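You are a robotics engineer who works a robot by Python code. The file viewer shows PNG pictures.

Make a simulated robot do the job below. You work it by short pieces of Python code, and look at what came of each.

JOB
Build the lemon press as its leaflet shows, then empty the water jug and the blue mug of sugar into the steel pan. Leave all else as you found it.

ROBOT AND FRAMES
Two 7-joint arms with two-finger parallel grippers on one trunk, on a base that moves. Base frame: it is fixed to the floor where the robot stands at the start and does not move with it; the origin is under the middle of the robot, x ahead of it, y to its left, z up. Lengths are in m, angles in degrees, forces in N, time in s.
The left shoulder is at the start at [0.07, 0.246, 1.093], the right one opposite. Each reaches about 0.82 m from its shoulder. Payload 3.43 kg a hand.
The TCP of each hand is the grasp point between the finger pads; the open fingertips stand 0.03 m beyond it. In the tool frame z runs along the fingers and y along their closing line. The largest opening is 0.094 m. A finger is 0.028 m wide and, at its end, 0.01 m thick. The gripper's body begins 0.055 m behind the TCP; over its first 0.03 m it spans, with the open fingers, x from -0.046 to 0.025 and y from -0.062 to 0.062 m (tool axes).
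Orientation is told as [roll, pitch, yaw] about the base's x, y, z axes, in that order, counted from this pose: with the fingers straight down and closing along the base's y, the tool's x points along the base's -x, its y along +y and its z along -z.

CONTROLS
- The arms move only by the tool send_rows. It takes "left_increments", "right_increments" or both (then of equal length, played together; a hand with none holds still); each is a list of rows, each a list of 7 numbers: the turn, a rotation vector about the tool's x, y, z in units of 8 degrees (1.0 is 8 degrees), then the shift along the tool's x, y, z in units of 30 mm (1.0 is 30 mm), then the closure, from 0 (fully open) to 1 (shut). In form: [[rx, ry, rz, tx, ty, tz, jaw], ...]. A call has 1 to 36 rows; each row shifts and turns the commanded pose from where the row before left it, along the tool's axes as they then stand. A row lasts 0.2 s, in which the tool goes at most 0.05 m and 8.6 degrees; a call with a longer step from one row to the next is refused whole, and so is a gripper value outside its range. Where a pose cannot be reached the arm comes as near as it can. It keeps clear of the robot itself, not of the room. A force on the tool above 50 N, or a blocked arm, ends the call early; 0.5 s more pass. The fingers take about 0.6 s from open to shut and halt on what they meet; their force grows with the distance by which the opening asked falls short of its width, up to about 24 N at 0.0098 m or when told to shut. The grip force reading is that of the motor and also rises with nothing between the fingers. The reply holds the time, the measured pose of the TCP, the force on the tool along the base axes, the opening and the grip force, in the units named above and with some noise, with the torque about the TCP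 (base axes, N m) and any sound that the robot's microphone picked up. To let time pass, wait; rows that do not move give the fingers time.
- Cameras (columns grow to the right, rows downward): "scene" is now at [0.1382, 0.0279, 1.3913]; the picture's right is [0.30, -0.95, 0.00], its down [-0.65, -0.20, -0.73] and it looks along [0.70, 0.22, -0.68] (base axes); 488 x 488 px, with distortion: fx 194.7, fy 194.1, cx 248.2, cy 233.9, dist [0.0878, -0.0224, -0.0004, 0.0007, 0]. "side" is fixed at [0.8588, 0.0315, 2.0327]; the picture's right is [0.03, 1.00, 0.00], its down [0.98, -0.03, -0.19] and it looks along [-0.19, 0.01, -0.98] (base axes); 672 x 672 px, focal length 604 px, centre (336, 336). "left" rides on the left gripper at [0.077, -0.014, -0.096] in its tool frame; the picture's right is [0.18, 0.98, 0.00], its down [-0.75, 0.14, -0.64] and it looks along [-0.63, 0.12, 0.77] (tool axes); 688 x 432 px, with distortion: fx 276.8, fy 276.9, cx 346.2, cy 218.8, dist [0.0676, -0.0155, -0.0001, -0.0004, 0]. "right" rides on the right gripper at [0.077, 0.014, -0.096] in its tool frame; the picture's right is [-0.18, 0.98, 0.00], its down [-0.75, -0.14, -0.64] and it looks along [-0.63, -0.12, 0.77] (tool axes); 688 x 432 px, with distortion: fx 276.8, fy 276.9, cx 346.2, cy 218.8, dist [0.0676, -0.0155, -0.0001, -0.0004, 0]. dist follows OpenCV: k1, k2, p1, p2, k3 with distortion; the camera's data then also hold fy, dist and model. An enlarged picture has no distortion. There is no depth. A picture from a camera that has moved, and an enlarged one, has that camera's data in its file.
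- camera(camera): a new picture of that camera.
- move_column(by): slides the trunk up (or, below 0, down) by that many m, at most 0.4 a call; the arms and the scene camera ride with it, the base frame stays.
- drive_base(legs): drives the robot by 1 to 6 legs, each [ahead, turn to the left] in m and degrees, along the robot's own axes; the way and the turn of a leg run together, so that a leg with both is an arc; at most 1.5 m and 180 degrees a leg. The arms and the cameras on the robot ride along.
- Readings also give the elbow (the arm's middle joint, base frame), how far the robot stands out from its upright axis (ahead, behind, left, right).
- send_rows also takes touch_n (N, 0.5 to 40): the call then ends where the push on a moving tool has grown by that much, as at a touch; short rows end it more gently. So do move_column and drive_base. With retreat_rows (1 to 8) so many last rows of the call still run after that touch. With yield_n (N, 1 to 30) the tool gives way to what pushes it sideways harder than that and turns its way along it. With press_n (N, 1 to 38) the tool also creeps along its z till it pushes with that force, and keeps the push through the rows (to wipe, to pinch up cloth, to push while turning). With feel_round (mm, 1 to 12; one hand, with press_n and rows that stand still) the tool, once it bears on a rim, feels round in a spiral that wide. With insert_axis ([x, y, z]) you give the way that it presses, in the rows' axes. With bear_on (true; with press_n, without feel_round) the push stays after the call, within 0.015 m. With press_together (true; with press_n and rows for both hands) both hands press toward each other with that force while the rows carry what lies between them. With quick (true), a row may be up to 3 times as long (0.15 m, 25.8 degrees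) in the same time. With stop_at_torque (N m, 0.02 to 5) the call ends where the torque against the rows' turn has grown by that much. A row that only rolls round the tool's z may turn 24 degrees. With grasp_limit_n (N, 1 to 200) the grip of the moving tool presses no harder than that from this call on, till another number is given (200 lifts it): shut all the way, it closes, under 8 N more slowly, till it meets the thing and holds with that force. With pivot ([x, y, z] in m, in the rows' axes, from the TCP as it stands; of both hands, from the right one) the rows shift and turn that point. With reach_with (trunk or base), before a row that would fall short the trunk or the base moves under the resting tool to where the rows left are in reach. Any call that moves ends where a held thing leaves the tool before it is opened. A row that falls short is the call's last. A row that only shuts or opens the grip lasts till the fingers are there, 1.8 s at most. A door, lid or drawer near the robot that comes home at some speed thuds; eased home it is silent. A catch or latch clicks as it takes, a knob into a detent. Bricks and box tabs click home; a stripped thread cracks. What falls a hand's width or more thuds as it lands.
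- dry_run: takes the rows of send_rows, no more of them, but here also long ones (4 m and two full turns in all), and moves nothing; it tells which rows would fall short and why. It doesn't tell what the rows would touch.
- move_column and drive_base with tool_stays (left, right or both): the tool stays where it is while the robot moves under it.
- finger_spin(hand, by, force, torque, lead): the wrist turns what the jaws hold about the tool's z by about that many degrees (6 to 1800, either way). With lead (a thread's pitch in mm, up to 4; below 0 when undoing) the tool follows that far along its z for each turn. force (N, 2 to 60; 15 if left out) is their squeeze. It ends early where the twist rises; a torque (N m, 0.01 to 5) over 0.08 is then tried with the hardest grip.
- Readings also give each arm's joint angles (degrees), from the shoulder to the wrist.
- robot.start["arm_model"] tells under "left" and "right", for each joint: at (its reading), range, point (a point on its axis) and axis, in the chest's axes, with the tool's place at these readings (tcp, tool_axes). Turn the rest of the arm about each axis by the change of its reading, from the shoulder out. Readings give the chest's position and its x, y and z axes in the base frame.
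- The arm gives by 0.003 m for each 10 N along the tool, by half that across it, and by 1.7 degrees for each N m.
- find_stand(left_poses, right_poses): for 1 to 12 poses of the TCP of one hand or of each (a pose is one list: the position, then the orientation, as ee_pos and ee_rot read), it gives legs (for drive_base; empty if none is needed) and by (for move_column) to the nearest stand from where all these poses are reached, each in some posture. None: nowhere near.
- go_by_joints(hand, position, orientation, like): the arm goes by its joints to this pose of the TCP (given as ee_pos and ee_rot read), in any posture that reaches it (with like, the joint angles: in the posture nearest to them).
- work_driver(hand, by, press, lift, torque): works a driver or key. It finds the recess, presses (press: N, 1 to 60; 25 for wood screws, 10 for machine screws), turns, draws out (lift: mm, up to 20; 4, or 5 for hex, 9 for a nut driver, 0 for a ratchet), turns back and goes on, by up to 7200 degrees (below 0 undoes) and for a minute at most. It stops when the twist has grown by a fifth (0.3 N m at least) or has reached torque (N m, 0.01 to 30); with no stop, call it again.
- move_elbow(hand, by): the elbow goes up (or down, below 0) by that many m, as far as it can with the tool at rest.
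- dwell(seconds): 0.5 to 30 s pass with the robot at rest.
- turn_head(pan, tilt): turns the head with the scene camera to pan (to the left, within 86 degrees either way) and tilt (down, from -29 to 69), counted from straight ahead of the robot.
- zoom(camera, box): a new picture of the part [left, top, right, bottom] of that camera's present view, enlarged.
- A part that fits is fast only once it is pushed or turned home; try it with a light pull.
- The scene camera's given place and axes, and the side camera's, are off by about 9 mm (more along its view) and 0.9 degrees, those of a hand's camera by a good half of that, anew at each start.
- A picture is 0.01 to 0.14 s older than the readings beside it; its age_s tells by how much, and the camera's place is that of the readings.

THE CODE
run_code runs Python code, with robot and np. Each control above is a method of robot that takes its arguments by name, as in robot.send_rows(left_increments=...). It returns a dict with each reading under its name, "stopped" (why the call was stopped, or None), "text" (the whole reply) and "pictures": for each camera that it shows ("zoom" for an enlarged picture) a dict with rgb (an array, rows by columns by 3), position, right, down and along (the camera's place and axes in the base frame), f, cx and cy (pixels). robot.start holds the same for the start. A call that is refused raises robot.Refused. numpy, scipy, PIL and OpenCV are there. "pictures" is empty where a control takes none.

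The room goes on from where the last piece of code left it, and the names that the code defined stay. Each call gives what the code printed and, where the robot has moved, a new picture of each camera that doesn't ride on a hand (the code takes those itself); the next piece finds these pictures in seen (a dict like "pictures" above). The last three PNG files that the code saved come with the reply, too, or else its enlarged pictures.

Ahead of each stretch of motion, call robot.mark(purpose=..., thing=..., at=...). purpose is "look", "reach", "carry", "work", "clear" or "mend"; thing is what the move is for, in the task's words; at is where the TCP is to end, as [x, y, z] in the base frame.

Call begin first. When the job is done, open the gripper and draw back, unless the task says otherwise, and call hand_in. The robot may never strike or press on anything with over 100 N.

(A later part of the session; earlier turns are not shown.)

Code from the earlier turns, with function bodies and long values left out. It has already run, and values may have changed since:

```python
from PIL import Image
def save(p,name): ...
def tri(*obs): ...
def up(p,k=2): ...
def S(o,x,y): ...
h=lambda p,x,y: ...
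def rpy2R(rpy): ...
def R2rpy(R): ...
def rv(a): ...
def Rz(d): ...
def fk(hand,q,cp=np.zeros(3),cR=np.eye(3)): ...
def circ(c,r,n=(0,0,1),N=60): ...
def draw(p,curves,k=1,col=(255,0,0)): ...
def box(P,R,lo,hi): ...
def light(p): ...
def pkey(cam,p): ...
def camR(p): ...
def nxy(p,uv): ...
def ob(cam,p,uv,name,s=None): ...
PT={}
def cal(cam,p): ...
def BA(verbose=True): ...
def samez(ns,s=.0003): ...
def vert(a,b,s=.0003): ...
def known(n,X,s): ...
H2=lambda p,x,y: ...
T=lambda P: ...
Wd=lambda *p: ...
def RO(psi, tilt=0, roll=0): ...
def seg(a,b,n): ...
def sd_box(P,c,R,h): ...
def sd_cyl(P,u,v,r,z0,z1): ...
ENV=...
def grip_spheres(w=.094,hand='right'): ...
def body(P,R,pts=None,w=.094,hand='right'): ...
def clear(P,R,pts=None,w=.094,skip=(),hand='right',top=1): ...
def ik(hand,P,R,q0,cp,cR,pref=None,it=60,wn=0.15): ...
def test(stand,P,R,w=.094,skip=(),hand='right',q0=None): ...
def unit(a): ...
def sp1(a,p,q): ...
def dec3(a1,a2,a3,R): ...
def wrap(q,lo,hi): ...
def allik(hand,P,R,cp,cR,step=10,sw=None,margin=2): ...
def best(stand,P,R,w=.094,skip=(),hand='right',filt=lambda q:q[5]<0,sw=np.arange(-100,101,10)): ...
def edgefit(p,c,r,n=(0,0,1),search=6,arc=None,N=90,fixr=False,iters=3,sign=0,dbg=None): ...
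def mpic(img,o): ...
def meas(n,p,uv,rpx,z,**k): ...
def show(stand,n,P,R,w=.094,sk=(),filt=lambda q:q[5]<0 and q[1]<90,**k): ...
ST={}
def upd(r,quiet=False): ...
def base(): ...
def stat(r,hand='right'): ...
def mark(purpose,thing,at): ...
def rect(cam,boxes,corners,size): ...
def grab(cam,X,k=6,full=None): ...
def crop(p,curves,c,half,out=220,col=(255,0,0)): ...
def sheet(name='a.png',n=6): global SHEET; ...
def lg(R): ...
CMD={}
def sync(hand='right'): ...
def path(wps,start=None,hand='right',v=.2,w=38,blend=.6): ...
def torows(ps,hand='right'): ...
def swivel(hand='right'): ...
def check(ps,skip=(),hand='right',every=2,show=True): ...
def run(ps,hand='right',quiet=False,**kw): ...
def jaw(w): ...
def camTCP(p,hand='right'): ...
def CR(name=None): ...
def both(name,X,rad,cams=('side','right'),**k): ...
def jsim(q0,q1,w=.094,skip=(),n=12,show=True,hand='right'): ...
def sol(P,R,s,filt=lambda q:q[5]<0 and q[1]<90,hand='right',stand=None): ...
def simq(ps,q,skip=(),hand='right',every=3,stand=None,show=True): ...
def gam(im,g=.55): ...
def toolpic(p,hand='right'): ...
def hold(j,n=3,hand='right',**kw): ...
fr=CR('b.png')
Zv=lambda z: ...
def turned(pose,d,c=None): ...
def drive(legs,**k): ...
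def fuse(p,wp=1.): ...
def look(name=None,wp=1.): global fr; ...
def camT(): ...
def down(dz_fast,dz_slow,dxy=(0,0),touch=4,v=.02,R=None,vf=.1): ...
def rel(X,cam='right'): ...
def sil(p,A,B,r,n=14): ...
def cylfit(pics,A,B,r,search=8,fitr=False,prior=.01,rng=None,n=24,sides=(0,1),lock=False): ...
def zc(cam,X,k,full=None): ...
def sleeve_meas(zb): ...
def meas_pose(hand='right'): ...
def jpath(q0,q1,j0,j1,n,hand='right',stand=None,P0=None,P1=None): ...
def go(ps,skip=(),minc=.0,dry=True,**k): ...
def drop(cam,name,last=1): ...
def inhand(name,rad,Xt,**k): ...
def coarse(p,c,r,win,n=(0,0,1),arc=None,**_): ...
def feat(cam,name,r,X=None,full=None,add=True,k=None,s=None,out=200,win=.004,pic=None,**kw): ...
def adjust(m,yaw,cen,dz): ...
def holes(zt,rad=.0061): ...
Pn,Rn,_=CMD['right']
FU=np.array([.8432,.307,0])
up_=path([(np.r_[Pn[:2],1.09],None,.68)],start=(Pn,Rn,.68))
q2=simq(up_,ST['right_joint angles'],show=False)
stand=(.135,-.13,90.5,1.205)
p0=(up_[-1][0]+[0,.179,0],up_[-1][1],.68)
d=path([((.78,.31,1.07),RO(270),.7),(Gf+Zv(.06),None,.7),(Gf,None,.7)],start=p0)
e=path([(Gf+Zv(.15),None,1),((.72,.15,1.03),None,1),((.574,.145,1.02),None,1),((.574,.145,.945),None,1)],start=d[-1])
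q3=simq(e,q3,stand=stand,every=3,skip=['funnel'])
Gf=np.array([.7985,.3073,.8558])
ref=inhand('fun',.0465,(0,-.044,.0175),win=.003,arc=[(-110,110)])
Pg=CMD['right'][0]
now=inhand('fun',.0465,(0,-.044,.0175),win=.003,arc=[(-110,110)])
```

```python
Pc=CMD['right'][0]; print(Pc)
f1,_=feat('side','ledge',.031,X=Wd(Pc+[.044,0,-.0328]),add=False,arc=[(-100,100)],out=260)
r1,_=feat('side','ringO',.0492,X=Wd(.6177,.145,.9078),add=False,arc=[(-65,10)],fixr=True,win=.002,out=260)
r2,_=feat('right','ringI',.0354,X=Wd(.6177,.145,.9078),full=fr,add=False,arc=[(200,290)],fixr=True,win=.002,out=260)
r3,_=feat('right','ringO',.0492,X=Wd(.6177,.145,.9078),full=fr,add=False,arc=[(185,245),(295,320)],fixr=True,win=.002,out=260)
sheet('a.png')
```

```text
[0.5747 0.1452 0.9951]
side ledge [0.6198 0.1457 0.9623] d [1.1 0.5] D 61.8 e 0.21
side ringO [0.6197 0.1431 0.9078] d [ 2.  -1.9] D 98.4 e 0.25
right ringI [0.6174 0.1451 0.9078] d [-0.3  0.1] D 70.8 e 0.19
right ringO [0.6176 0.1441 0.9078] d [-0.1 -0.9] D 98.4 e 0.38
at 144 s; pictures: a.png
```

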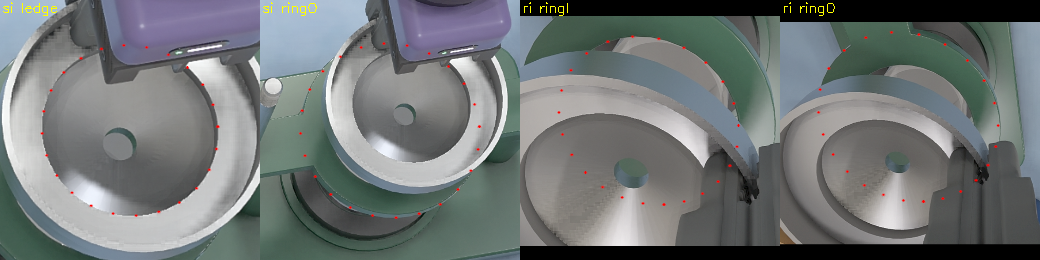

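```python
r=down(.036,.022,(-.0018,-.0003),touch=4,v=.018,vf=.07)
look('b.png'); print(r['right_wrist_torque'])
now=inhand('fun',.0465,(0,-.044,.0175),win=.003,arc=[(-110,110)]); print(now); SHEET=[]
```

```text
t 147.1 stop: stopped in row 7 (right hand): the force on the tool changed by as much as was asked; the commanded pose now lies on the row's line, as far along as the tool got | P [0.5739 0.1459 0.9454] zax [-0.003  0.003 -1.   ] psi 270.1 F [ 0.2 -0.5  0.3] w 0.0042 g 24.1 q [154  13 -41 135  33 -21 -62] base [ 0.134 -0.136  1.206] 90.5
    {"right joints allow a turn about the tool's z of": [260.0, -170.0], 'stopped in row 7 (right hand)': "the force on the tool changed by as much as was asked; the commanded pose now lies on the row's line, as far along as the tool got"}
    err mm [1.  1.  8.3] deg 0.06 swivel -8
    resynced
cam-cmd [-1.1  0.2  0.5] [-0.16  0.13  0.12] meas-cmd [0. 0. 0.] [0. 0. 0.]
[-0.03, -0.03, -0.02]
right fun [0.6169 0.1458 0.9281] d [ 0.3 -0.4] D 93.9 e 0.23
(array([ 0.0004, -0.0443,  0.0175]), np.float64(0.04696675423552084))
at 147 s; pictures: scene, side, b.png
```

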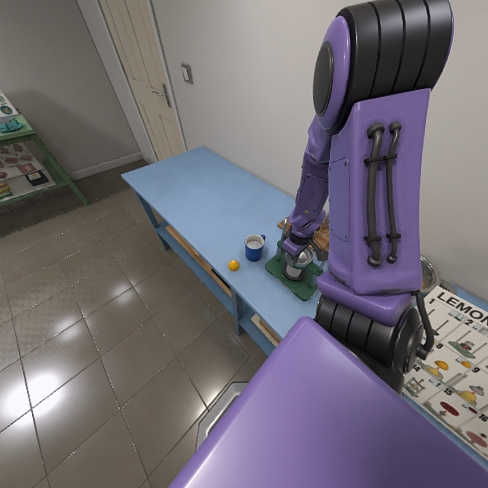

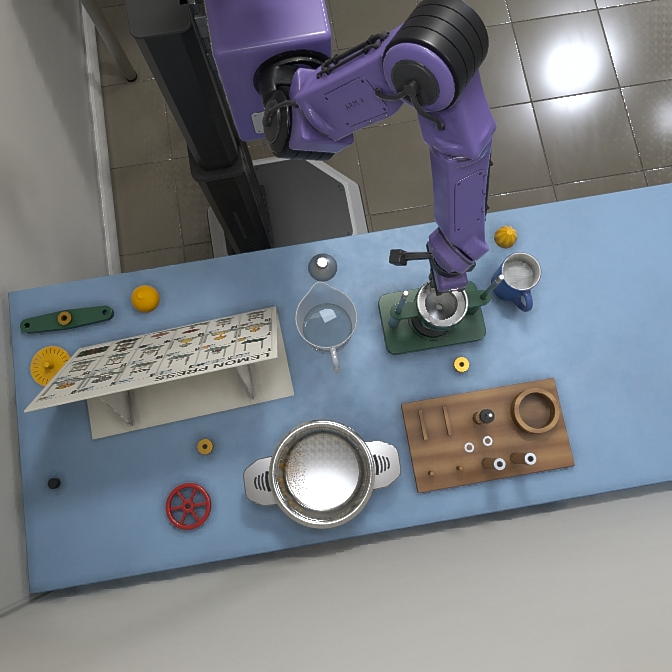

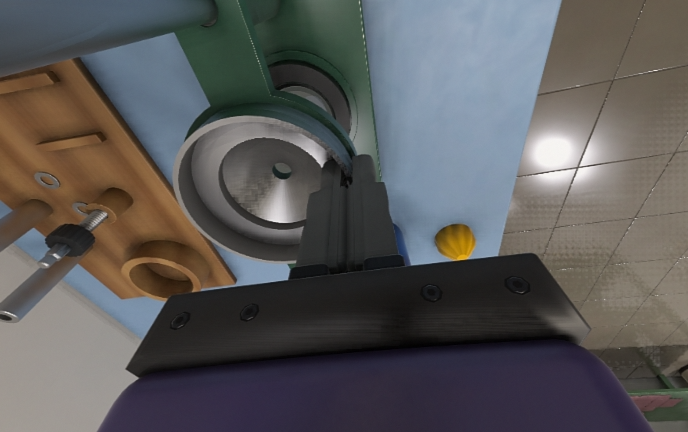

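```python
a=grab('right',Wd(.612,.10,.912),3,fr); save(gam(a['rgb'],.7),'a.png')
ENV['funnel']=lambda P:np.maximum(sd_cyl(P,.6177,.1452,.047,.908,.928),-sd_cyl(P,.6177,.1452,.0435,.912,1.))
ENV['stand']=lambda P:sd_cyl(P,.843,.307,.045,.78,.82)
def moved(pose,s0,s1):
    c0=np.array([s0[0],s0[1],0]);c1=np.array([s1[0],s1[1],0]);R=Rz(s1[2]-s0[2]); return (c1+R@(pose[0]-c0),R@pose[1],pose[2])
def now_stand(): cp,_,ph=base(); return (cp[0],cp[1],ph,cp[2])
Pn,Rn,_=CMD['right']; Gs=np.array([.585,-.6545,.8155]); s0=now_stand()
for s1 in [(.135,-.31,25,1.205),(.135,-.31,15,1.205),(.135,-.25,25,1.205)]:
    hov=(np.array([.60,-.66,1.10]),RO(190),.65); pre=moved(hov,s1,s0); print(s1,pre[0])
    d=path([(Pn+Zv(.06),None,.75),((Pn[0]+.03,.145,1.09),None,.7),pre],start=(Pn,Rn,.75)); q2=simq(d,ST['right_joint angles'],every=4)
    d=path([(Gs+Zv(.06),None,.65),(Gs,None,.65)],start=hov); q3=simq(d,q2,stand=s1,every=3)
```

```text
(0.135, -0.31, 25, 1.205) [0.6453 0.1415 1.1   ]
   3 [0.586 0.146 1.038] [164  -2 -48 135  34 -43 -53] e0.000 sw-13 (0.059, 'rodL', 'hand')
   7 [0.641 0.142 1.099] [164  -3 -58 125  36 -59 -40] e0.000 sw-16 (0.066, 'rodL', 'hand')
   8 [0.645 0.141 1.1  ] [163  -3 -58 124  36 -59 -39] e0.000 sw-16 (0.067, 'rodL', 'hand')
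worst (0.009, 'funnel', 'hand', 0) rows 9 maxerr 0.000 maxdq 9
   2 [ 0.596 -0.659  1.047] [160   3 -56 127  36 -48 -45] e0.000 sw-15 (0.039, 'wallR', 'hand')
   5 [ 0.589 -0.656  0.94 ] [151  19 -49 127  35 -26 -56] e0.000 sw-11 (0.041, 'wallR', 'hand')
   8 [ 0.585 -0.655  0.84 ] [138  36 -39 120  33 -10 -64] e0.000 sw-5 (0.024, 'leaf', 'hand')
   10 [ 0.585 -0.654  0.816] [134  40 -36 117  32  -7 -65] e0.000 sw-4 (0.016, 'leaf', 'hand')
worst (0.016, 'leaf', 'hand', 10) rows 11 maxerr 0.000 maxdq 8
(0.135, -0.31, 15, 1.205) [0.5894 0.2261 1.1   ]
   3 [0.587 0.146 1.04 ] [164  -2 -48 135  34 -43 -53] e0.000 sw-13 (0.058, 'rodL', 'hand')
   7 [0.591 0.219 1.099] [161  -7 -44 121  39 -61 -35] e0.000 sw-18 (0.024, 'rodL', 'hand')
   8 [0.589 0.226 1.1  ] [160  -7 -44 120  40 -61 -34] e0.000 sw-19 (0.025, 'rodL', 'hand')
worst (0.009, 'funnel', 'hand', 0) rows 9 maxerr 0.000 maxdq 9
   2 [ 0.596 -0.659  1.047] [155  -3 -41 122  40 -51 -39] e0.000 sw-18 (0.039, 'wallR', 'hand')
   5 [ 0.589 -0.656  0.94 ] [144   9 -35 122  41 -31 -51] e0.000 sw-14 (0.041, 'wallR', 'hand')
   8 [ 0.585 -0.655  0.84 ] [129  21 -26 116  40 -15 -59] e0.000 sw-9 (0.024, 'leaf', 'hand')
   10 [ 0.585 -0.654  0.816] [125  24 -23 113  40 -12 -61] e0.000 sw-7 (0.016, 'leaf', 'hand')
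worst (0.016, 'leaf', 'hand', 10) rows 11 maxerr 0.000 maxdq 7
(0.135, -0.25, 25, 1.205) [0.6999 0.1166 1.1   ]
   3 [0.585 0.146 1.033] [163  -1 -47 136  34 -42 -53] e0.000 sw-13 (0.059, 'rodL', 'hand')
   7 [0.676 0.124 1.098] [164   2 -62 121  33 -59 -45] e0.000 sw-14 (0.062, 'rodR', 'hand')
   9 [0.7   0.117 1.1  ] [163   5 -65 117  33 -60 -44] e0.000 sw-14 (0.073, 'rodR', 'hand')
worst (0.009, 'funnel', 'hand', 0) rows 10 maxerr 0.000 maxdq 8
   2 [ 0.596 -0.659  1.047] [160  11 -63 120  33 -50 -49] e0.000 sw-13 (0.039, 'wallR', 'hand')
   5 [ 0.589 -0.656  0.94 ] [152  26 -56 120  31 -30 -58] e0.000 sw-10 (0.041, 'wallR', 'hand')
   8 [ 0.585 -0.655  0.84 ] [141  42 -46 114  29 -15 -64] e0.000 sw-6 (0.024, 'leaf', 'hand')
   10 [ 0.585 -0.654  0.816] [137  46 -43 111  28 -13 -65] e0.000 sw-5 (0.016, 'leaf', 'hand')
worst (0.016, 'leaf', 'hand', 10) rows 11 maxerr 0.000 maxdq 7
at 147 s; pictures: a.png
```

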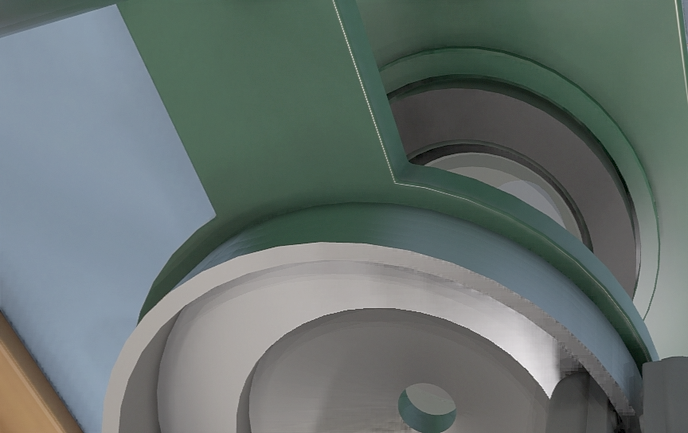

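```python
s1=(.135,-.31,22,1.205)
hov=(np.array([.60,-.66,1.11]),RO(190),.65); pre=moved(hov,s1,s0)
mark('clear','steel funnel bowl',Pn+Zv(.06)); hold(.78,1,quiet=True)
mark('reach','yellow strainer',Gs)
go(path([(Pn+Zv(.06),None,.78),((Pn[0]+.03,.145,1.09),None,.7),pre]))
drive([[s1[1]-s0[1],0],[0,s1[2]-s0[2]]])
go(path([(np.array([.595,-.659,1.05]),RO(190),.65),(Gs+Zv(.05),RO(190),.65)],v=.17))
look('b.png')
feat('right','strO',.0422,X=Wd(.585,-.6545,.7835),full=fr,add=False,out=300);feat('right','strainer',.005,full=fr,add=False,out=300);sheet('a.png')
```

```text
worst (0.007, 'funnel', 'hand', 0) rows 9 maxerr 0.000 maxdq 8
t 150.2 stop: None | P [0.6284 0.1666 1.1089] zax [-0.001 -0.003 -1.   ] psi 258.1 F [-0.4 -0.8  1. ] w 0.0321 g 0.0 q [160  -7 -57 123  43 -64 -40] base [ 0.133 -0.136  1.206] 90.5
    {"right joints allow a turn about the tool's z of": [220.0, -140.0]}
    err mm [-1.7 -1.3 -1.1] deg 0.36 swivel -22
t 154.9 stop: None | P [ 0.5959 -0.6617  1.1107] zax [ 0.001 -0.007 -1.   ] psi 189.5 F [ 1.3 -0.5 -0.1] w 0.0321 g 0.0 q [160  -8 -56 123  43 -64 -40] base [ 0.133 -0.31   1.206] 21.9
worst (0.031, 'leaf', 'hand', 10) rows 11 maxerr 0.000 maxdq 6
t 157.7 stop: None | P [ 0.584  -0.6544  0.864 ] zax [-0.001  0.005 -1.   ] psi 189.9 F [ 0.1 -0.5  0.2] w 0.0321 g 0.0 q [137  26 -37 121  45 -16 -68] base [ 0.134 -0.308  1.206] 22.1
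    {"right joints allow a turn about the tool's z of": [260.0, -200.0]}
    err mm [-1.   0.1 -1.5] deg 0.30 swivel -10
cam-cmd [ 1.4 -0.5 -2.1] [ 0.25  0.07 -0.08] meas-cmd [-1.   0.1 -1.5] [ 0.3   0.05 -0.05]
right strO [ 0.5844 -0.6551  0.7835] d [-0.6 -0.6] D 84.5 e 0.24
right strainer [ 0.5859 -0.6548  0.8029] d [ 2.  -0.1] D 9.7 e 0.39
at 158 s; pictures: scene, side, b.png, a.png
```

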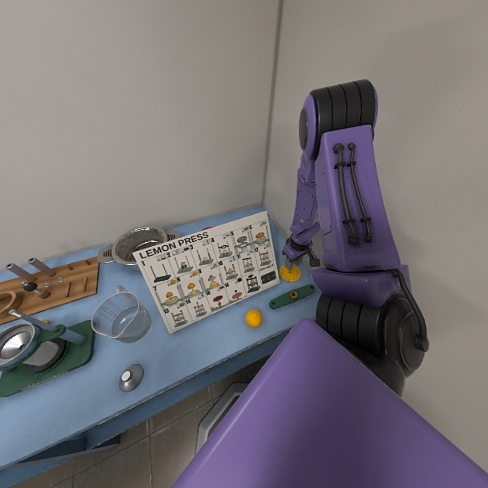

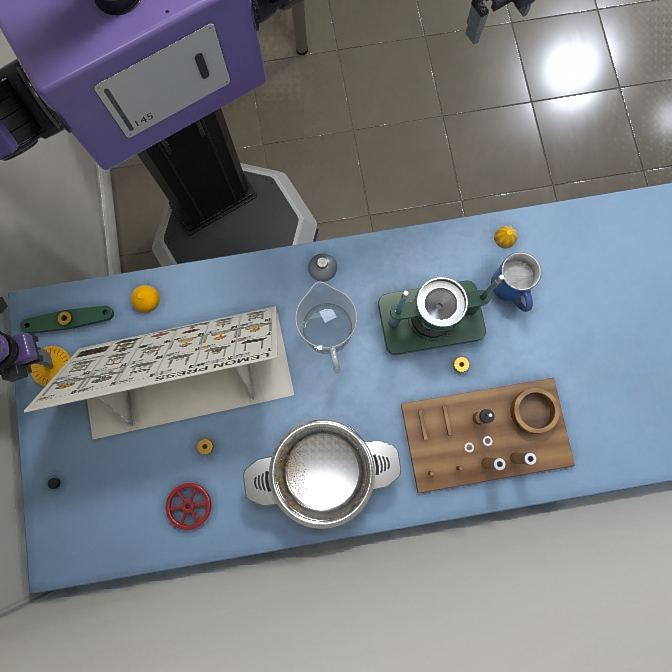

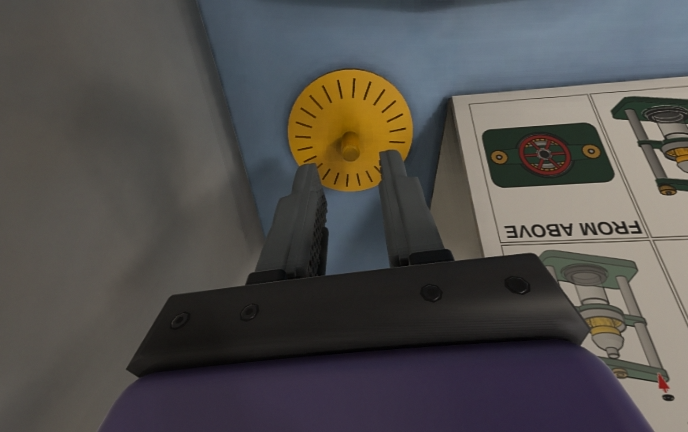

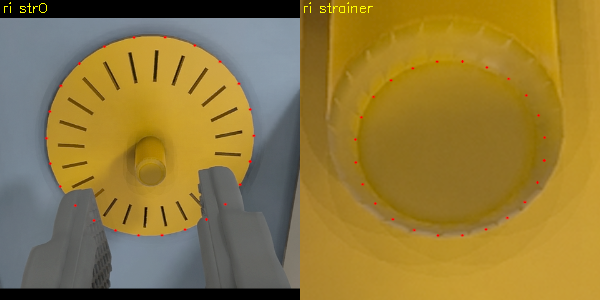

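```python
cTL,cTR,cBR=PT['leafTL'],PT['leafTR'],PT['leafBR']; ex_=cTR-cTL; ey_=cBR-cTR
a0=cTL+ex_*.64+ey_*.68
im1=rect('right',[[x,y,x+172,y+108] for x in (460,516) for y in (0,70,140)],[a0,a0+ex_*.36,a0+ey_*.31],(1000,600)); save(gam(im1,.7),'a.png')
fc,_=feat('side','ledge',.031,X=Wd(.6177,.1452,.912),add=False); feat('side','rimI',.0438,X=Wd(.6177,.1452,.928),add=False,arc=[(30,190)]); SHEET=[]
Gs=np.array([.5842,-.655,.8165])
run(path([(Gs,RO(190),.7)],v=.07,blend=.4),quiet=True)
hold(1,1); look()
print(inhand('str',.0422,(0,0,.033),win=.003,arc=[(120,260)])); sheet('b.png')
```

```text
side ledge [0.6172 0.1456 0.912 ] d [-0.5  0.4] D 61.8 e 0.24
side rimI [0.6174 0.1454 0.928 ] d [-0.3  0.2] D 88.6 e 0.21
t 159.9 stop: None | P [ 0.5841 -0.6544  0.816 ] zax [-0.005 -0.003 -1.   ] psi 190.1 F [0.  0.1 0.9] w 0.0105 g 24.0 q [129  34 -31 116  43 -10 -71] base [ 0.134 -0.308  1.206] 22.1
    {'left_mean force': [-0.24, 0.07, -0.12], 'right_mean force': [-0.14, 0.06, 0.16], "right joints allow a turn about the tool's z of": [260.0, -210.0]}
    err mm [-0.1  0.6 -0.5] deg 0.32 swivel -7
cam-cmd [-0.6  1.1  0.1] [-0.24  0.25 -0.04] meas-cmd [-0.1  0.6 -0.5] [-0.15  0.28  0.05]
right str [ 0.5834 -0.6541  0.7836] d [-0.1 -0. ] D 85.6 e 0.20
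(array([ 0.0001, -0.    ,  0.033 ]), np.float64(0.0428048542358417))
at 160 s; pictures: scene, side, a.png, b.png
```

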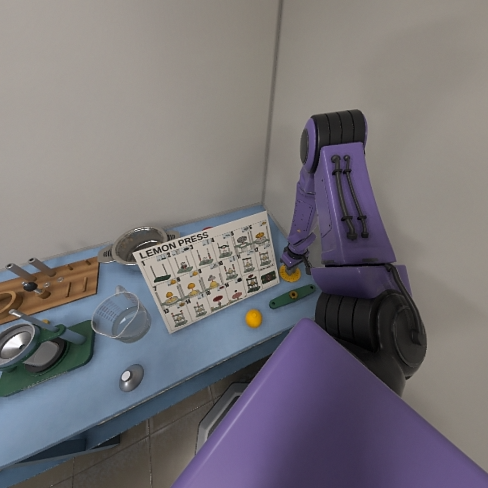

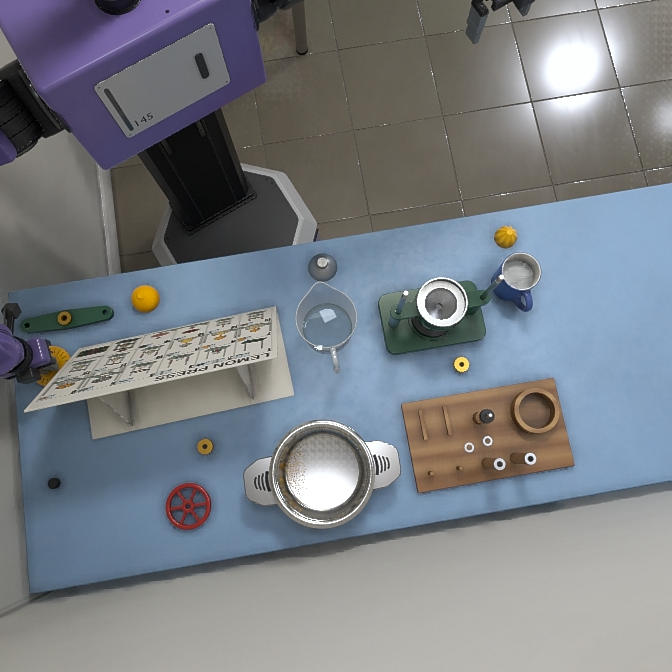

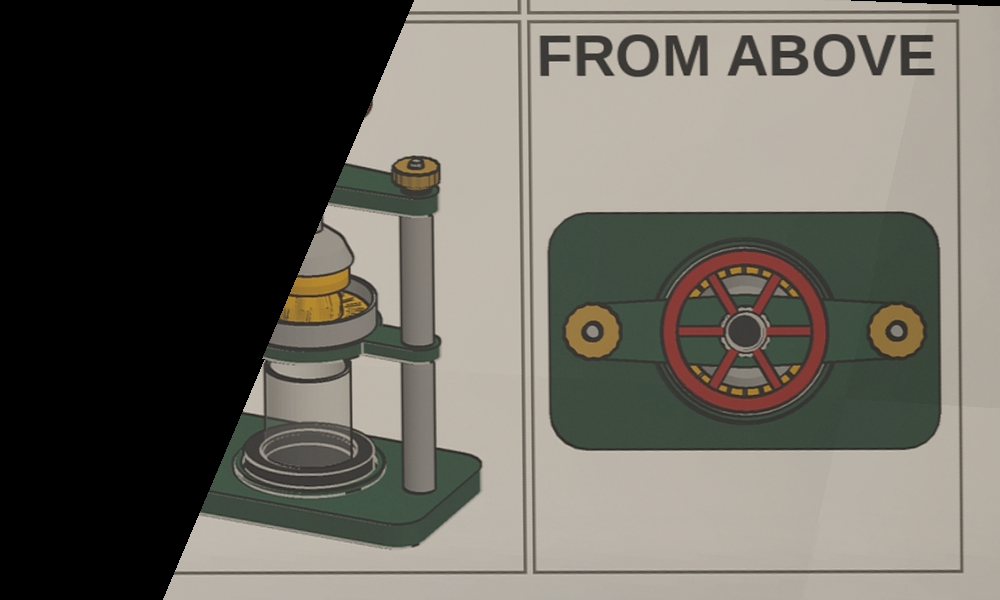

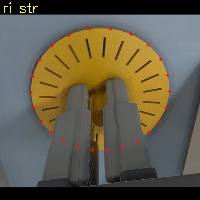

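```python
s0=now_stand(); s1=(s0[0],s0[1],90,s0[3]); FC=np.array([.6173,.1455,0])
mark('carry','yellow strainer',FC+Zv(.948))
pre=moved((FC+Zv(1.115),RO(200),1),s1,s0); print(pre[0])
Pg=CMD['right'][0]
go(path([(Pg+Zv(.04),None,1,.1),((.59,-.659,1.0),None,1),((.61,-.655,1.11),RO(180),1),pre],v=.18))
drive([[0,90-s0[2]]])
go(path([(FC+Zv(1.08),RO(190),1),(FC+Zv(.985),None,1)],v=.15))
look('b.png')
h,_=feat('right','str',.0422,X=Wd(camTCP(fr)[0]-Zv(.0325)),full=fr,add=False,arc=[(110,250),(290,340),(20,70)],fixr=True,out=300)
t,_=feat('right','rim',.0465,X=Wd(FC+Zv(.928)),full=fr,add=False,arc=[(120,240)],fixr=True,out=300); print(T(t-h)*1000); sheet('a.png')
```

```text
[ 0.7357 -0.5857  1.115 ]
worst (0.017, 'leaf', 'hand', 0) rows 19 maxerr 0.000 maxdq 10
t 164.2 stop: None | P [ 0.7354 -0.5846  1.1166] zax [ 0.     0.002 -1.   ] psi 132.0 F [-0.8 -0.1  0.1] w 0.0105 g 24.3 q [140  -9 -51  96  62 -79  34] base [ 0.135 -0.31   1.206] 22.1
    {"right joints allow a turn about the tool's z of": [140.0, -260.0]}
    err mm [-0.3  1.1  1.6] deg 0.14 swivel -36
t 168.2 stop: None | P [0.6193 0.1422 1.1158] zax [-0.004  0.    -1.   ] psi 199.6 F [ 0.8  0.7 -0.6] w 0.0105 g 24.0 q [140  -9 -51  96  61 -79  34] base [ 0.135 -0.31   1.206] 89.4
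worst (0.023, 'rodL', 'hand', 7) rows 8 maxerr 0.000 maxdq 4
t 170.3 stop: None | P [0.6178 0.1443 0.9849] zax [ 0.001  0.002 -1.   ] psi 190.0 F [ 1.1  0.4 -1.4] w 0.0105 g 24.4 q [127  -5 -45  99  66 -61  32] base [ 0.135 -0.31   1.206] 89.4
    {"right joints allow a turn about the tool's z of": [140.0, -290.0]}
    err mm [ 0.5 -1.2 -0.1] deg 0.15 swivel -37
cam-cmd [-0.2 -0.4  1.6] [0.09 0.01 0.02] meas-cmd [ 0.5 -1.2 -0.1] [ 0.12 -0.08 -0.05]
right str [0.6152 0.1449 0.9541] d [-1.9 -0.3] D 84.4 e 0.36
right rim [0.6166 0.1459 0.928 ] d [-0.7  0.4] D 93.0 e 0.52
[  1.3449   0.9874 -26.0872]
at 170 s; pictures: scene, side, b.png, a.png
```

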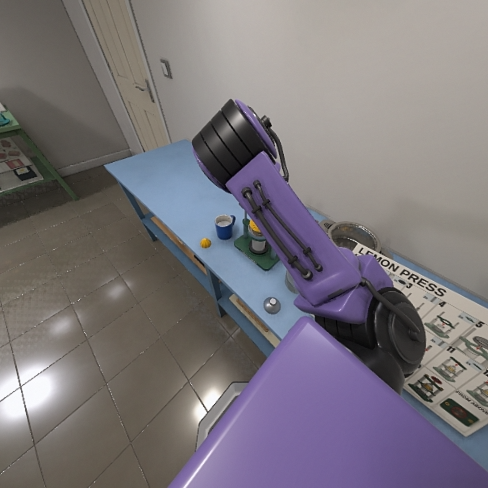

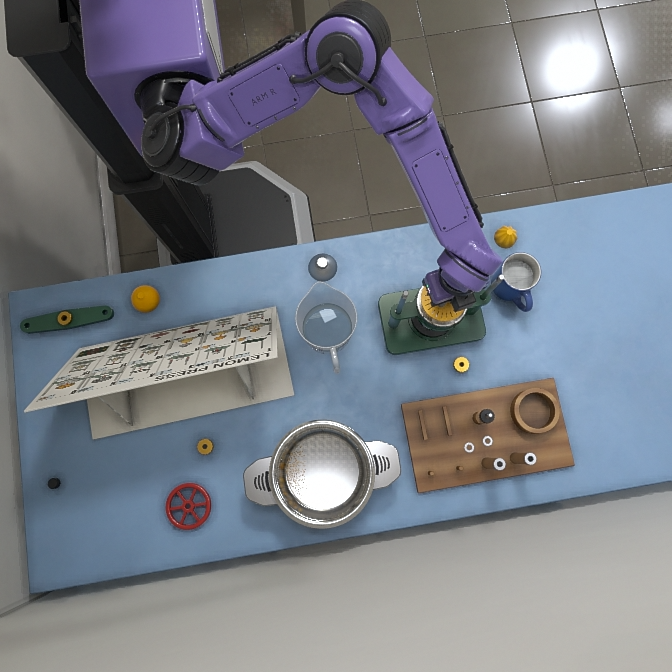

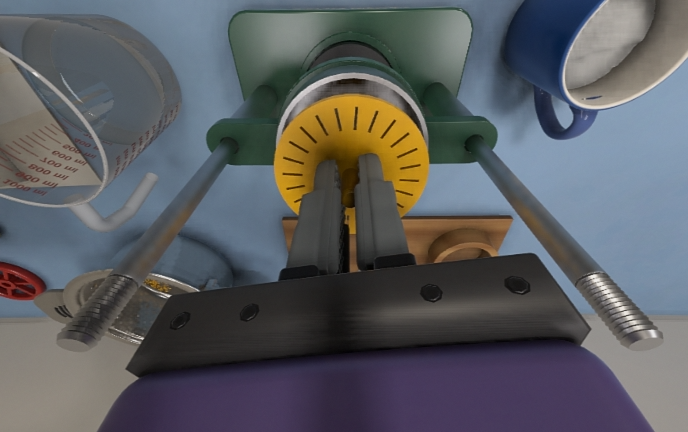

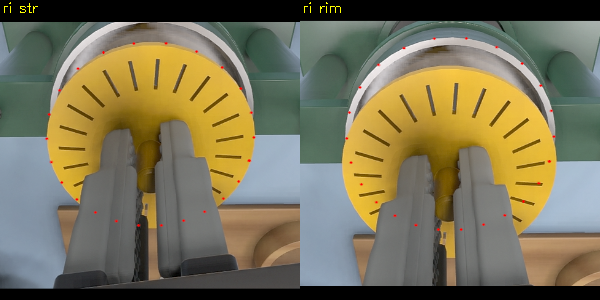

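```python
feat('right','rodRt',.004,full=fr,win=.003);feat('right','rodLt',.004,full=fr,win=.003); sheet('a.png')
r=down(.019,.024,(.0007,.0008),touch=4,v=.018,vf=.06)
look('b.png');
```

```text
right rodRt [0.6198 0.061  1.0455] d [ 2.4 -2.2] D 8.2 e 0.28
right rodLt [0.6194 0.2301 1.0455] d [1.9 3. ] D 8.1 e 0.24
t 173.6 stop: stopped in row 7 (right hand): the force on the tool changed by as much as was asked; the commanded pose now lies on the row's line, as far along as the tool got | P [0.6176 0.1446 0.9494] zax [-0.     0.002 -1.   ] psi 189.9 F [ 0.8 -0.1  0.5] w 0.0105 g 23.8 q [122  -4 -44  97  68 -58  30] base [ 0.135 -0.31   1.206] 89.4
    {"right joints allow a turn about the tool's z of": [140.0, -280.0], 'stopped in row 7 (right hand)': "the force on the tool changed by as much as was asked; the commanded pose now lies on the row's line, as far along as the tool got"}
    err mm [-0.5 -1.2  6.9] deg 0.07 swivel -38
    resynced
cam-cmd [-0.6  0.8 -1.4] [-0.04  0.22 -0.03] meas-cmd [0. 0. 0.] [0. 0. 0.]
at 174 s; pictures: scene, side, a.png, b.png
```

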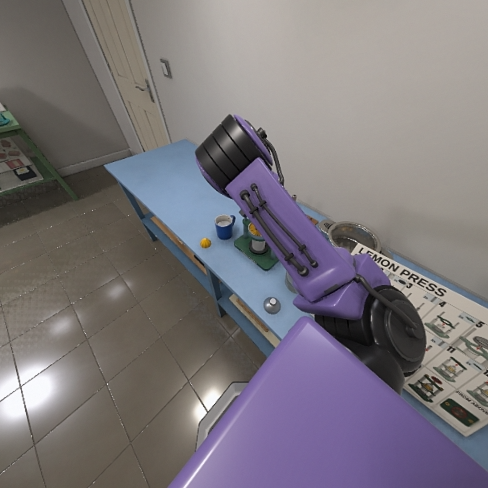

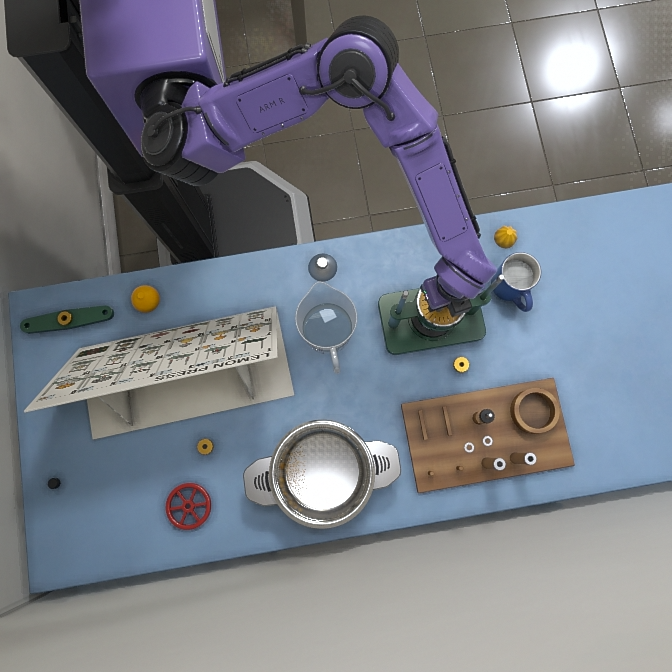

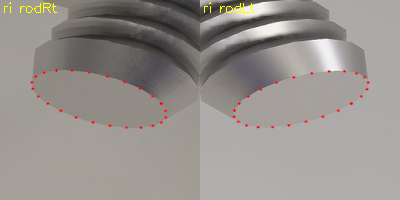

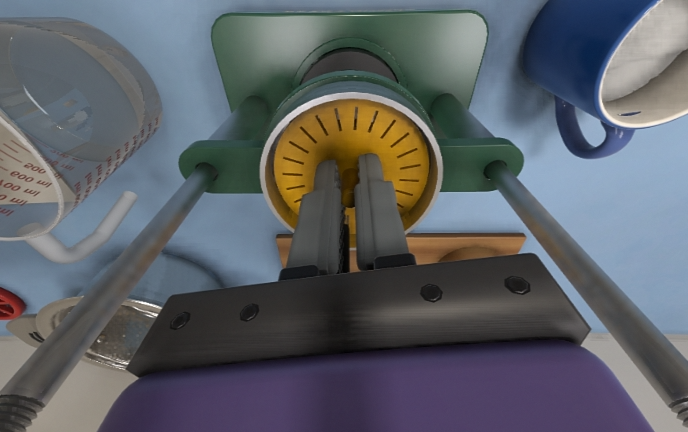

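```python
BA(); print(T(PT['reamer']),T(PT['rodRt']),T(PT['rodLt']))
Pn,Rn,_=CMD['right']; Gm=np.r_[T(PT['reamer'])[:2],.8115]
for psi in (170,180,190,200,215): print(psi,clear(Gm,RO(psi),None,.066,skip=['reamer'],top=2))
mark('clear','yellow strainer',Pn+Zv(.05)); hold(.7,1,quiet=True)
mark('reach','yellow reamer',Gm)
go(path([(Pn+Zv(.055),None,.6),((.53,.15,1.0),None,.5),((.48,.25,.95),None,.35),(Gm+Zv(.06),RO(190),.28)],v=.18),skip=['reamer'])
look('b.png')
feat('right','reamer',.006,full=fr,out=260);feat('right','rb',.0236,X=np.r_[PT['reamer'][:2],.781],full=fr,out=260,add=False,arc=[(110,250)])
pg,_=feat('side','peg',.0045,X=Wd(FC+Zv(.938)),add=False,out=260);sd,_=feat('side','disc',.0422,X=Wd(FC+Zv(.916)),add=False,out=260,arc=[(100,200)],fixr=True,win=.002)
sheet('a.png')
```

```text
cost 39.1 n 115 bad []
side [-0.48 -0.33  0.6 ] [-6.2 -0.9  5.9]
scene [-0.52  0.24 -0.64] [-0.2 -3.   8.9]
left [0. 0. 0.] [ 0. -0. -0.]
right [ 0.53 -0.3  -0.2 ] [-1.2  1.9 -6. ]
[0.4695 0.3388 0.8163] [0.6175 0.0633 1.0463] [0.6174 0.2272 1.0462]
170 [(0.017, 'mug', 'hand'), (0.086, 'base', 'hand')]
180 [(0.018, 'mug', 'hand'), (0.08, 'base', 'hand')]
190 [(0.02, 'mug', 'hand'), (0.076, 'base', 'hand')]
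200 [(0.023, 'mug', 'hand'), (0.072, 'base', 'hand')]
215 [(0.02, 'mug', 'hand'), (0.071, 'base', 'hand')]
worst (0.015, 'funnel', 'hand', 0) rows 14 maxerr 0.000 maxdq 11
t 177.4 stop: None | P [0.4708 0.3399 0.8719] zax [ 0.004 -0.005 -1.   ] psi 189.8 F [ 0.2  0.7 -0.3] w 0.0665 g 0.0 q [ 96  -3 -29  41  54 -71  80] base [ 0.135 -0.31   1.206] 89.4
    {"right joints allow a turn about the tool's z of": [90.0, -270.0]}
    err mm [1.3 1.1 0.4] deg 0.39 swivel -30
cam-cmd [1.3 0.5 1.2] [-0.13 -0.27 -0.09] meas-cmd [1.3 1.1 0.4] [-0.26 -0.25 -0.15]
right reamer [0.47   0.3389 0.8163] d [0.5 0.1] D 12.0 e 0.23
right rb [0.4698 0.3389 0.781 ] d [0.3 0.1] D 47.8 e 0.21
side peg [0.6172 0.146  0.938 ] d [-0.1  0.5] D 8.2 e 0.24
side disc [0.6171 0.1464 0.916 ] d [-0.2  0.9] D 84.4 e 0.32
at 177 s; pictures: scene, side, b.png, a.png
```

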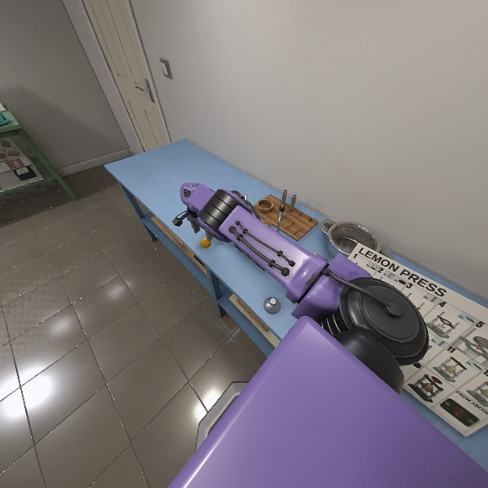

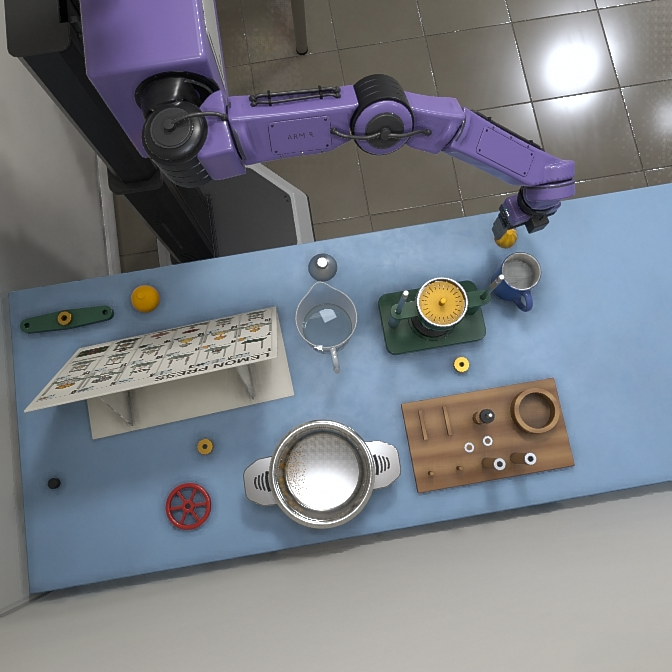

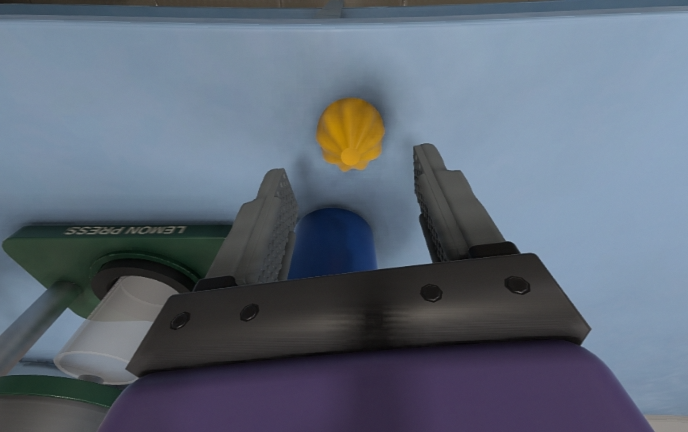

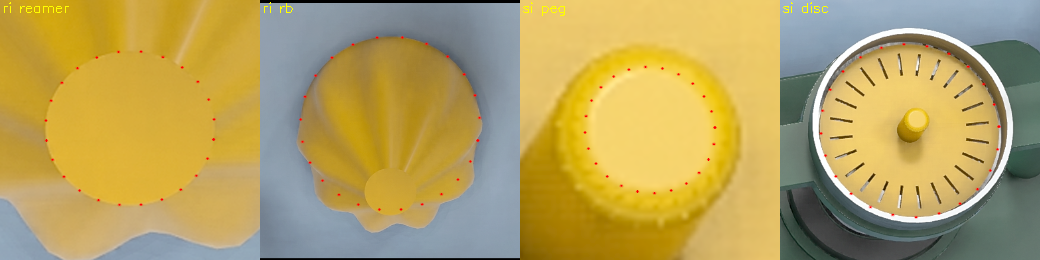

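```python
Gm=np.array([.4698,.3389,.8112])
run(path([(Gm+Zv(.004),RO(190),.35)],v=.08,blend=.4),quiet=True)
r=run(path([(Gm,RO(190),.35)],v=.02,blend=0),touch_n=3,quiet=True)
hold(1,1); look()
ref=inhand('top',.006,(0,0,-.005),win=.004); print(ref)
PEG=np.array([.6172,.146,0])
mark('carry','yellow reamer',PEG+Zv(.947))
Pg=CMD['right'][0]
go(path([(Pg+Zv(.04),None,1,.08),((.47,.30,.95),None,1),((.51,.16,.995),None,1),(PEG+Zv(.995),None,1),(PEG+Zv(.978),None,1)],v=.16),skip=['reamer'])
look('b.png')
now=inhand('top',.006,(0,0,-.005),win=.004); print(now); now=inhand('rb',.0238,(0,0,.0305),win=.003,arc=[(130,250)],fixr=True); print(now)
t,_=feat('right','disc',.0422,X=Wd(PEG+Zv(.916)),full=fr,add=False,arc=[(120,240)],fixr=True,win=.002)
t,_=feat('right','rim',.0465,X=Wd(FC+Zv(.928)),full=fr,add=False,arc=[(120,240)],fixr=True,win=.002);print(camTCP(fr)[0],CMD['right'][0]); sheet('a.png',4)
```

```text
t 181.2 stop: None | P [0.4694 0.339  0.8108] zax [-0.002  0.003 -1.   ] psi 190.0 F [ 0.4 -1.2  0.6] w 0.047 g 24.0 q [ 83   1 -28  26  53 -71  84] base [ 0.135 -0.31   1.206] 89.4
    {'left_mean force': [0.23, 0.0, -0.13], 'right_mean force': [0.02, -0.27, 0.25], "right joints allow a turn about the tool's z of": [90.0, -260.0]}
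    err mm [-0.4  0.1 -0.4] deg 0.23 swivel -30
cam-cmd [ 0.3 -0.3 -0.8] [ 0.08 -0.    0.08] meas-cmd [-0.4  0.1 -0.4] [0.18 0.13 0.05]
right top [0.469  0.3385 0.8154] d [-1.  -0.1] D 12.0 e 0.23
(array([ 0.001 ,  0.0001, -0.005 ]), np.float64(0.006004890446091054))
worst (0.02, 'mug', 'hand', 0) rows 18 maxerr 0.000 maxdq 8
t 185.3 stop: None | P [0.6155 0.1461 0.9785] zax [-0.002  0.003 -1.   ] psi 190.0 F [-0.4  0.8 -1.3] w 0.047 g 24.2 q [134   4 -36  98  47 -52  40] base [ 0.135 -0.31   1.205] 89.4
    {"right joints allow a turn about the tool's z of": [140.0, -290.0]}
    err mm [-1.7  0.1  0.5] deg 0.13 swivel -23
cam-cmd [-0.3 -0.1  0.1] [ 0.01  0.02 -0.  ] meas-cmd [-1.7  0.1  0.5] [0.09 0.09 0.01]
right top [0.6159 0.1458 0.9831] d [-1.  -0.1] D 12.0 e 0.24
(array([ 0.001 ,  0.0001, -0.005 ]), np.float64(0.006004296952812352))
right rb [0.6155 0.1457 0.9476] d [-1.4 -0.2] D 47.6 e 0.24
(array([0.0014, 0.    , 0.0305]), 0.0238)
right disc [0.6177 0.1449 0.916 ] d [ 0.5 -1.1] D 84.4 e 0.69
right rim [0.6166 0.1454 0.928 ] d [-0.7 -0.1] D 93.0 e 0.26
[0.6169 0.1459 0.9781] [0.6165 0.146  0.9782]
at 185 s; pictures: scene, side, b.png, a.png
```

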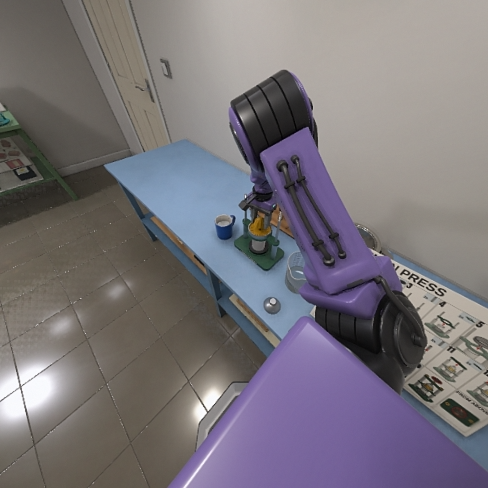

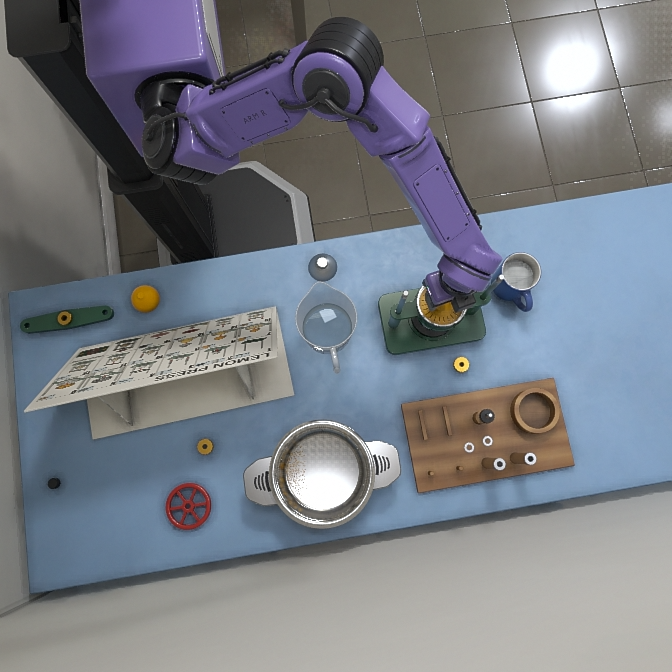

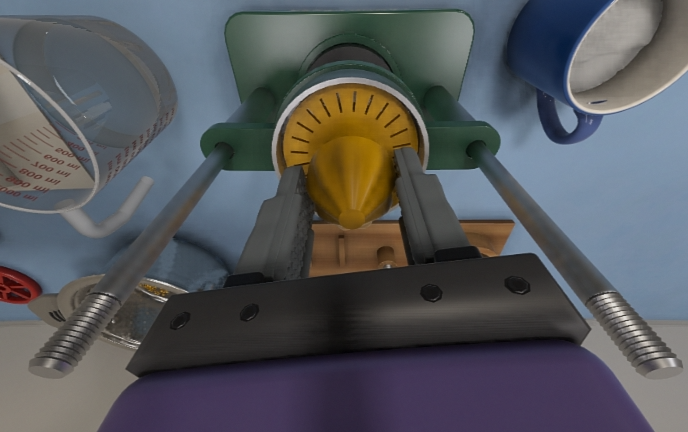

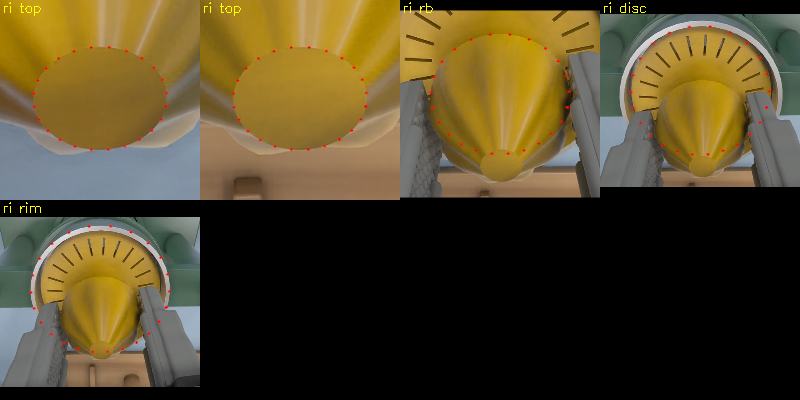

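```python
P,R,j=CMD['right']; p1=(P+[.0008,.0002,-.003],R,1)
r=run([p1]+path([(np.r_[p1[0][:2],.942],None,1)],start=p1,v=.018,blend=0),touch_n=5)
look('b.png'); print(r['text'][-200:])
now=inhand('top',.006,(0,0,-.005),win=.004); print(now); SHEET=[]
```

```text
t 188.1 stop: stopped in row 11 (right hand): the force on the tool changed by as much as was asked; the commanded pose now lies on the row's line, as far along as the tool got | P [0.6183 0.147  0.9477] zax [-0.002  0.003 -1.   ] psi 190.0 F [0.2 0.3 0.7] w 0.047 g 24.3 q [130   6 -35  97  48 -49  37] base [ 0.135 -0.31   1.206] 89.4
    {"right joints allow a turn about the tool's z of": [140.0, -280.0], 'stopped in row 11 (right hand)': "the force on the tool changed by as much as was asked; the commanded pose now lies on the row's line, as far along as the tool got"}
    err mm [1.  0.8 5.7] deg 0.08 swivel -23
    resynced
cam-cmd [-0.5  0.2 -0.9] [-0.09 -0.13  0.1 ] meas-cmd [0. 0. 0.] [0. 0. 0.]
, 1.0]]
head pan, tilt: [-45.0, 48.0]
stopped in row 11 (right hand): the force on the tool changed by as much as was asked; the commanded pose now lies on the row's line, as far along as the tool got
right top [0.6169 0.1471 0.9518] d [-1.  -0.1] D 12.0 e 0.24
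(array([ 0.001 ,  0.0001, -0.005 ]), np.float64(0.006007051731233302))
at 188 s; pictures: scene, side, b.png
```

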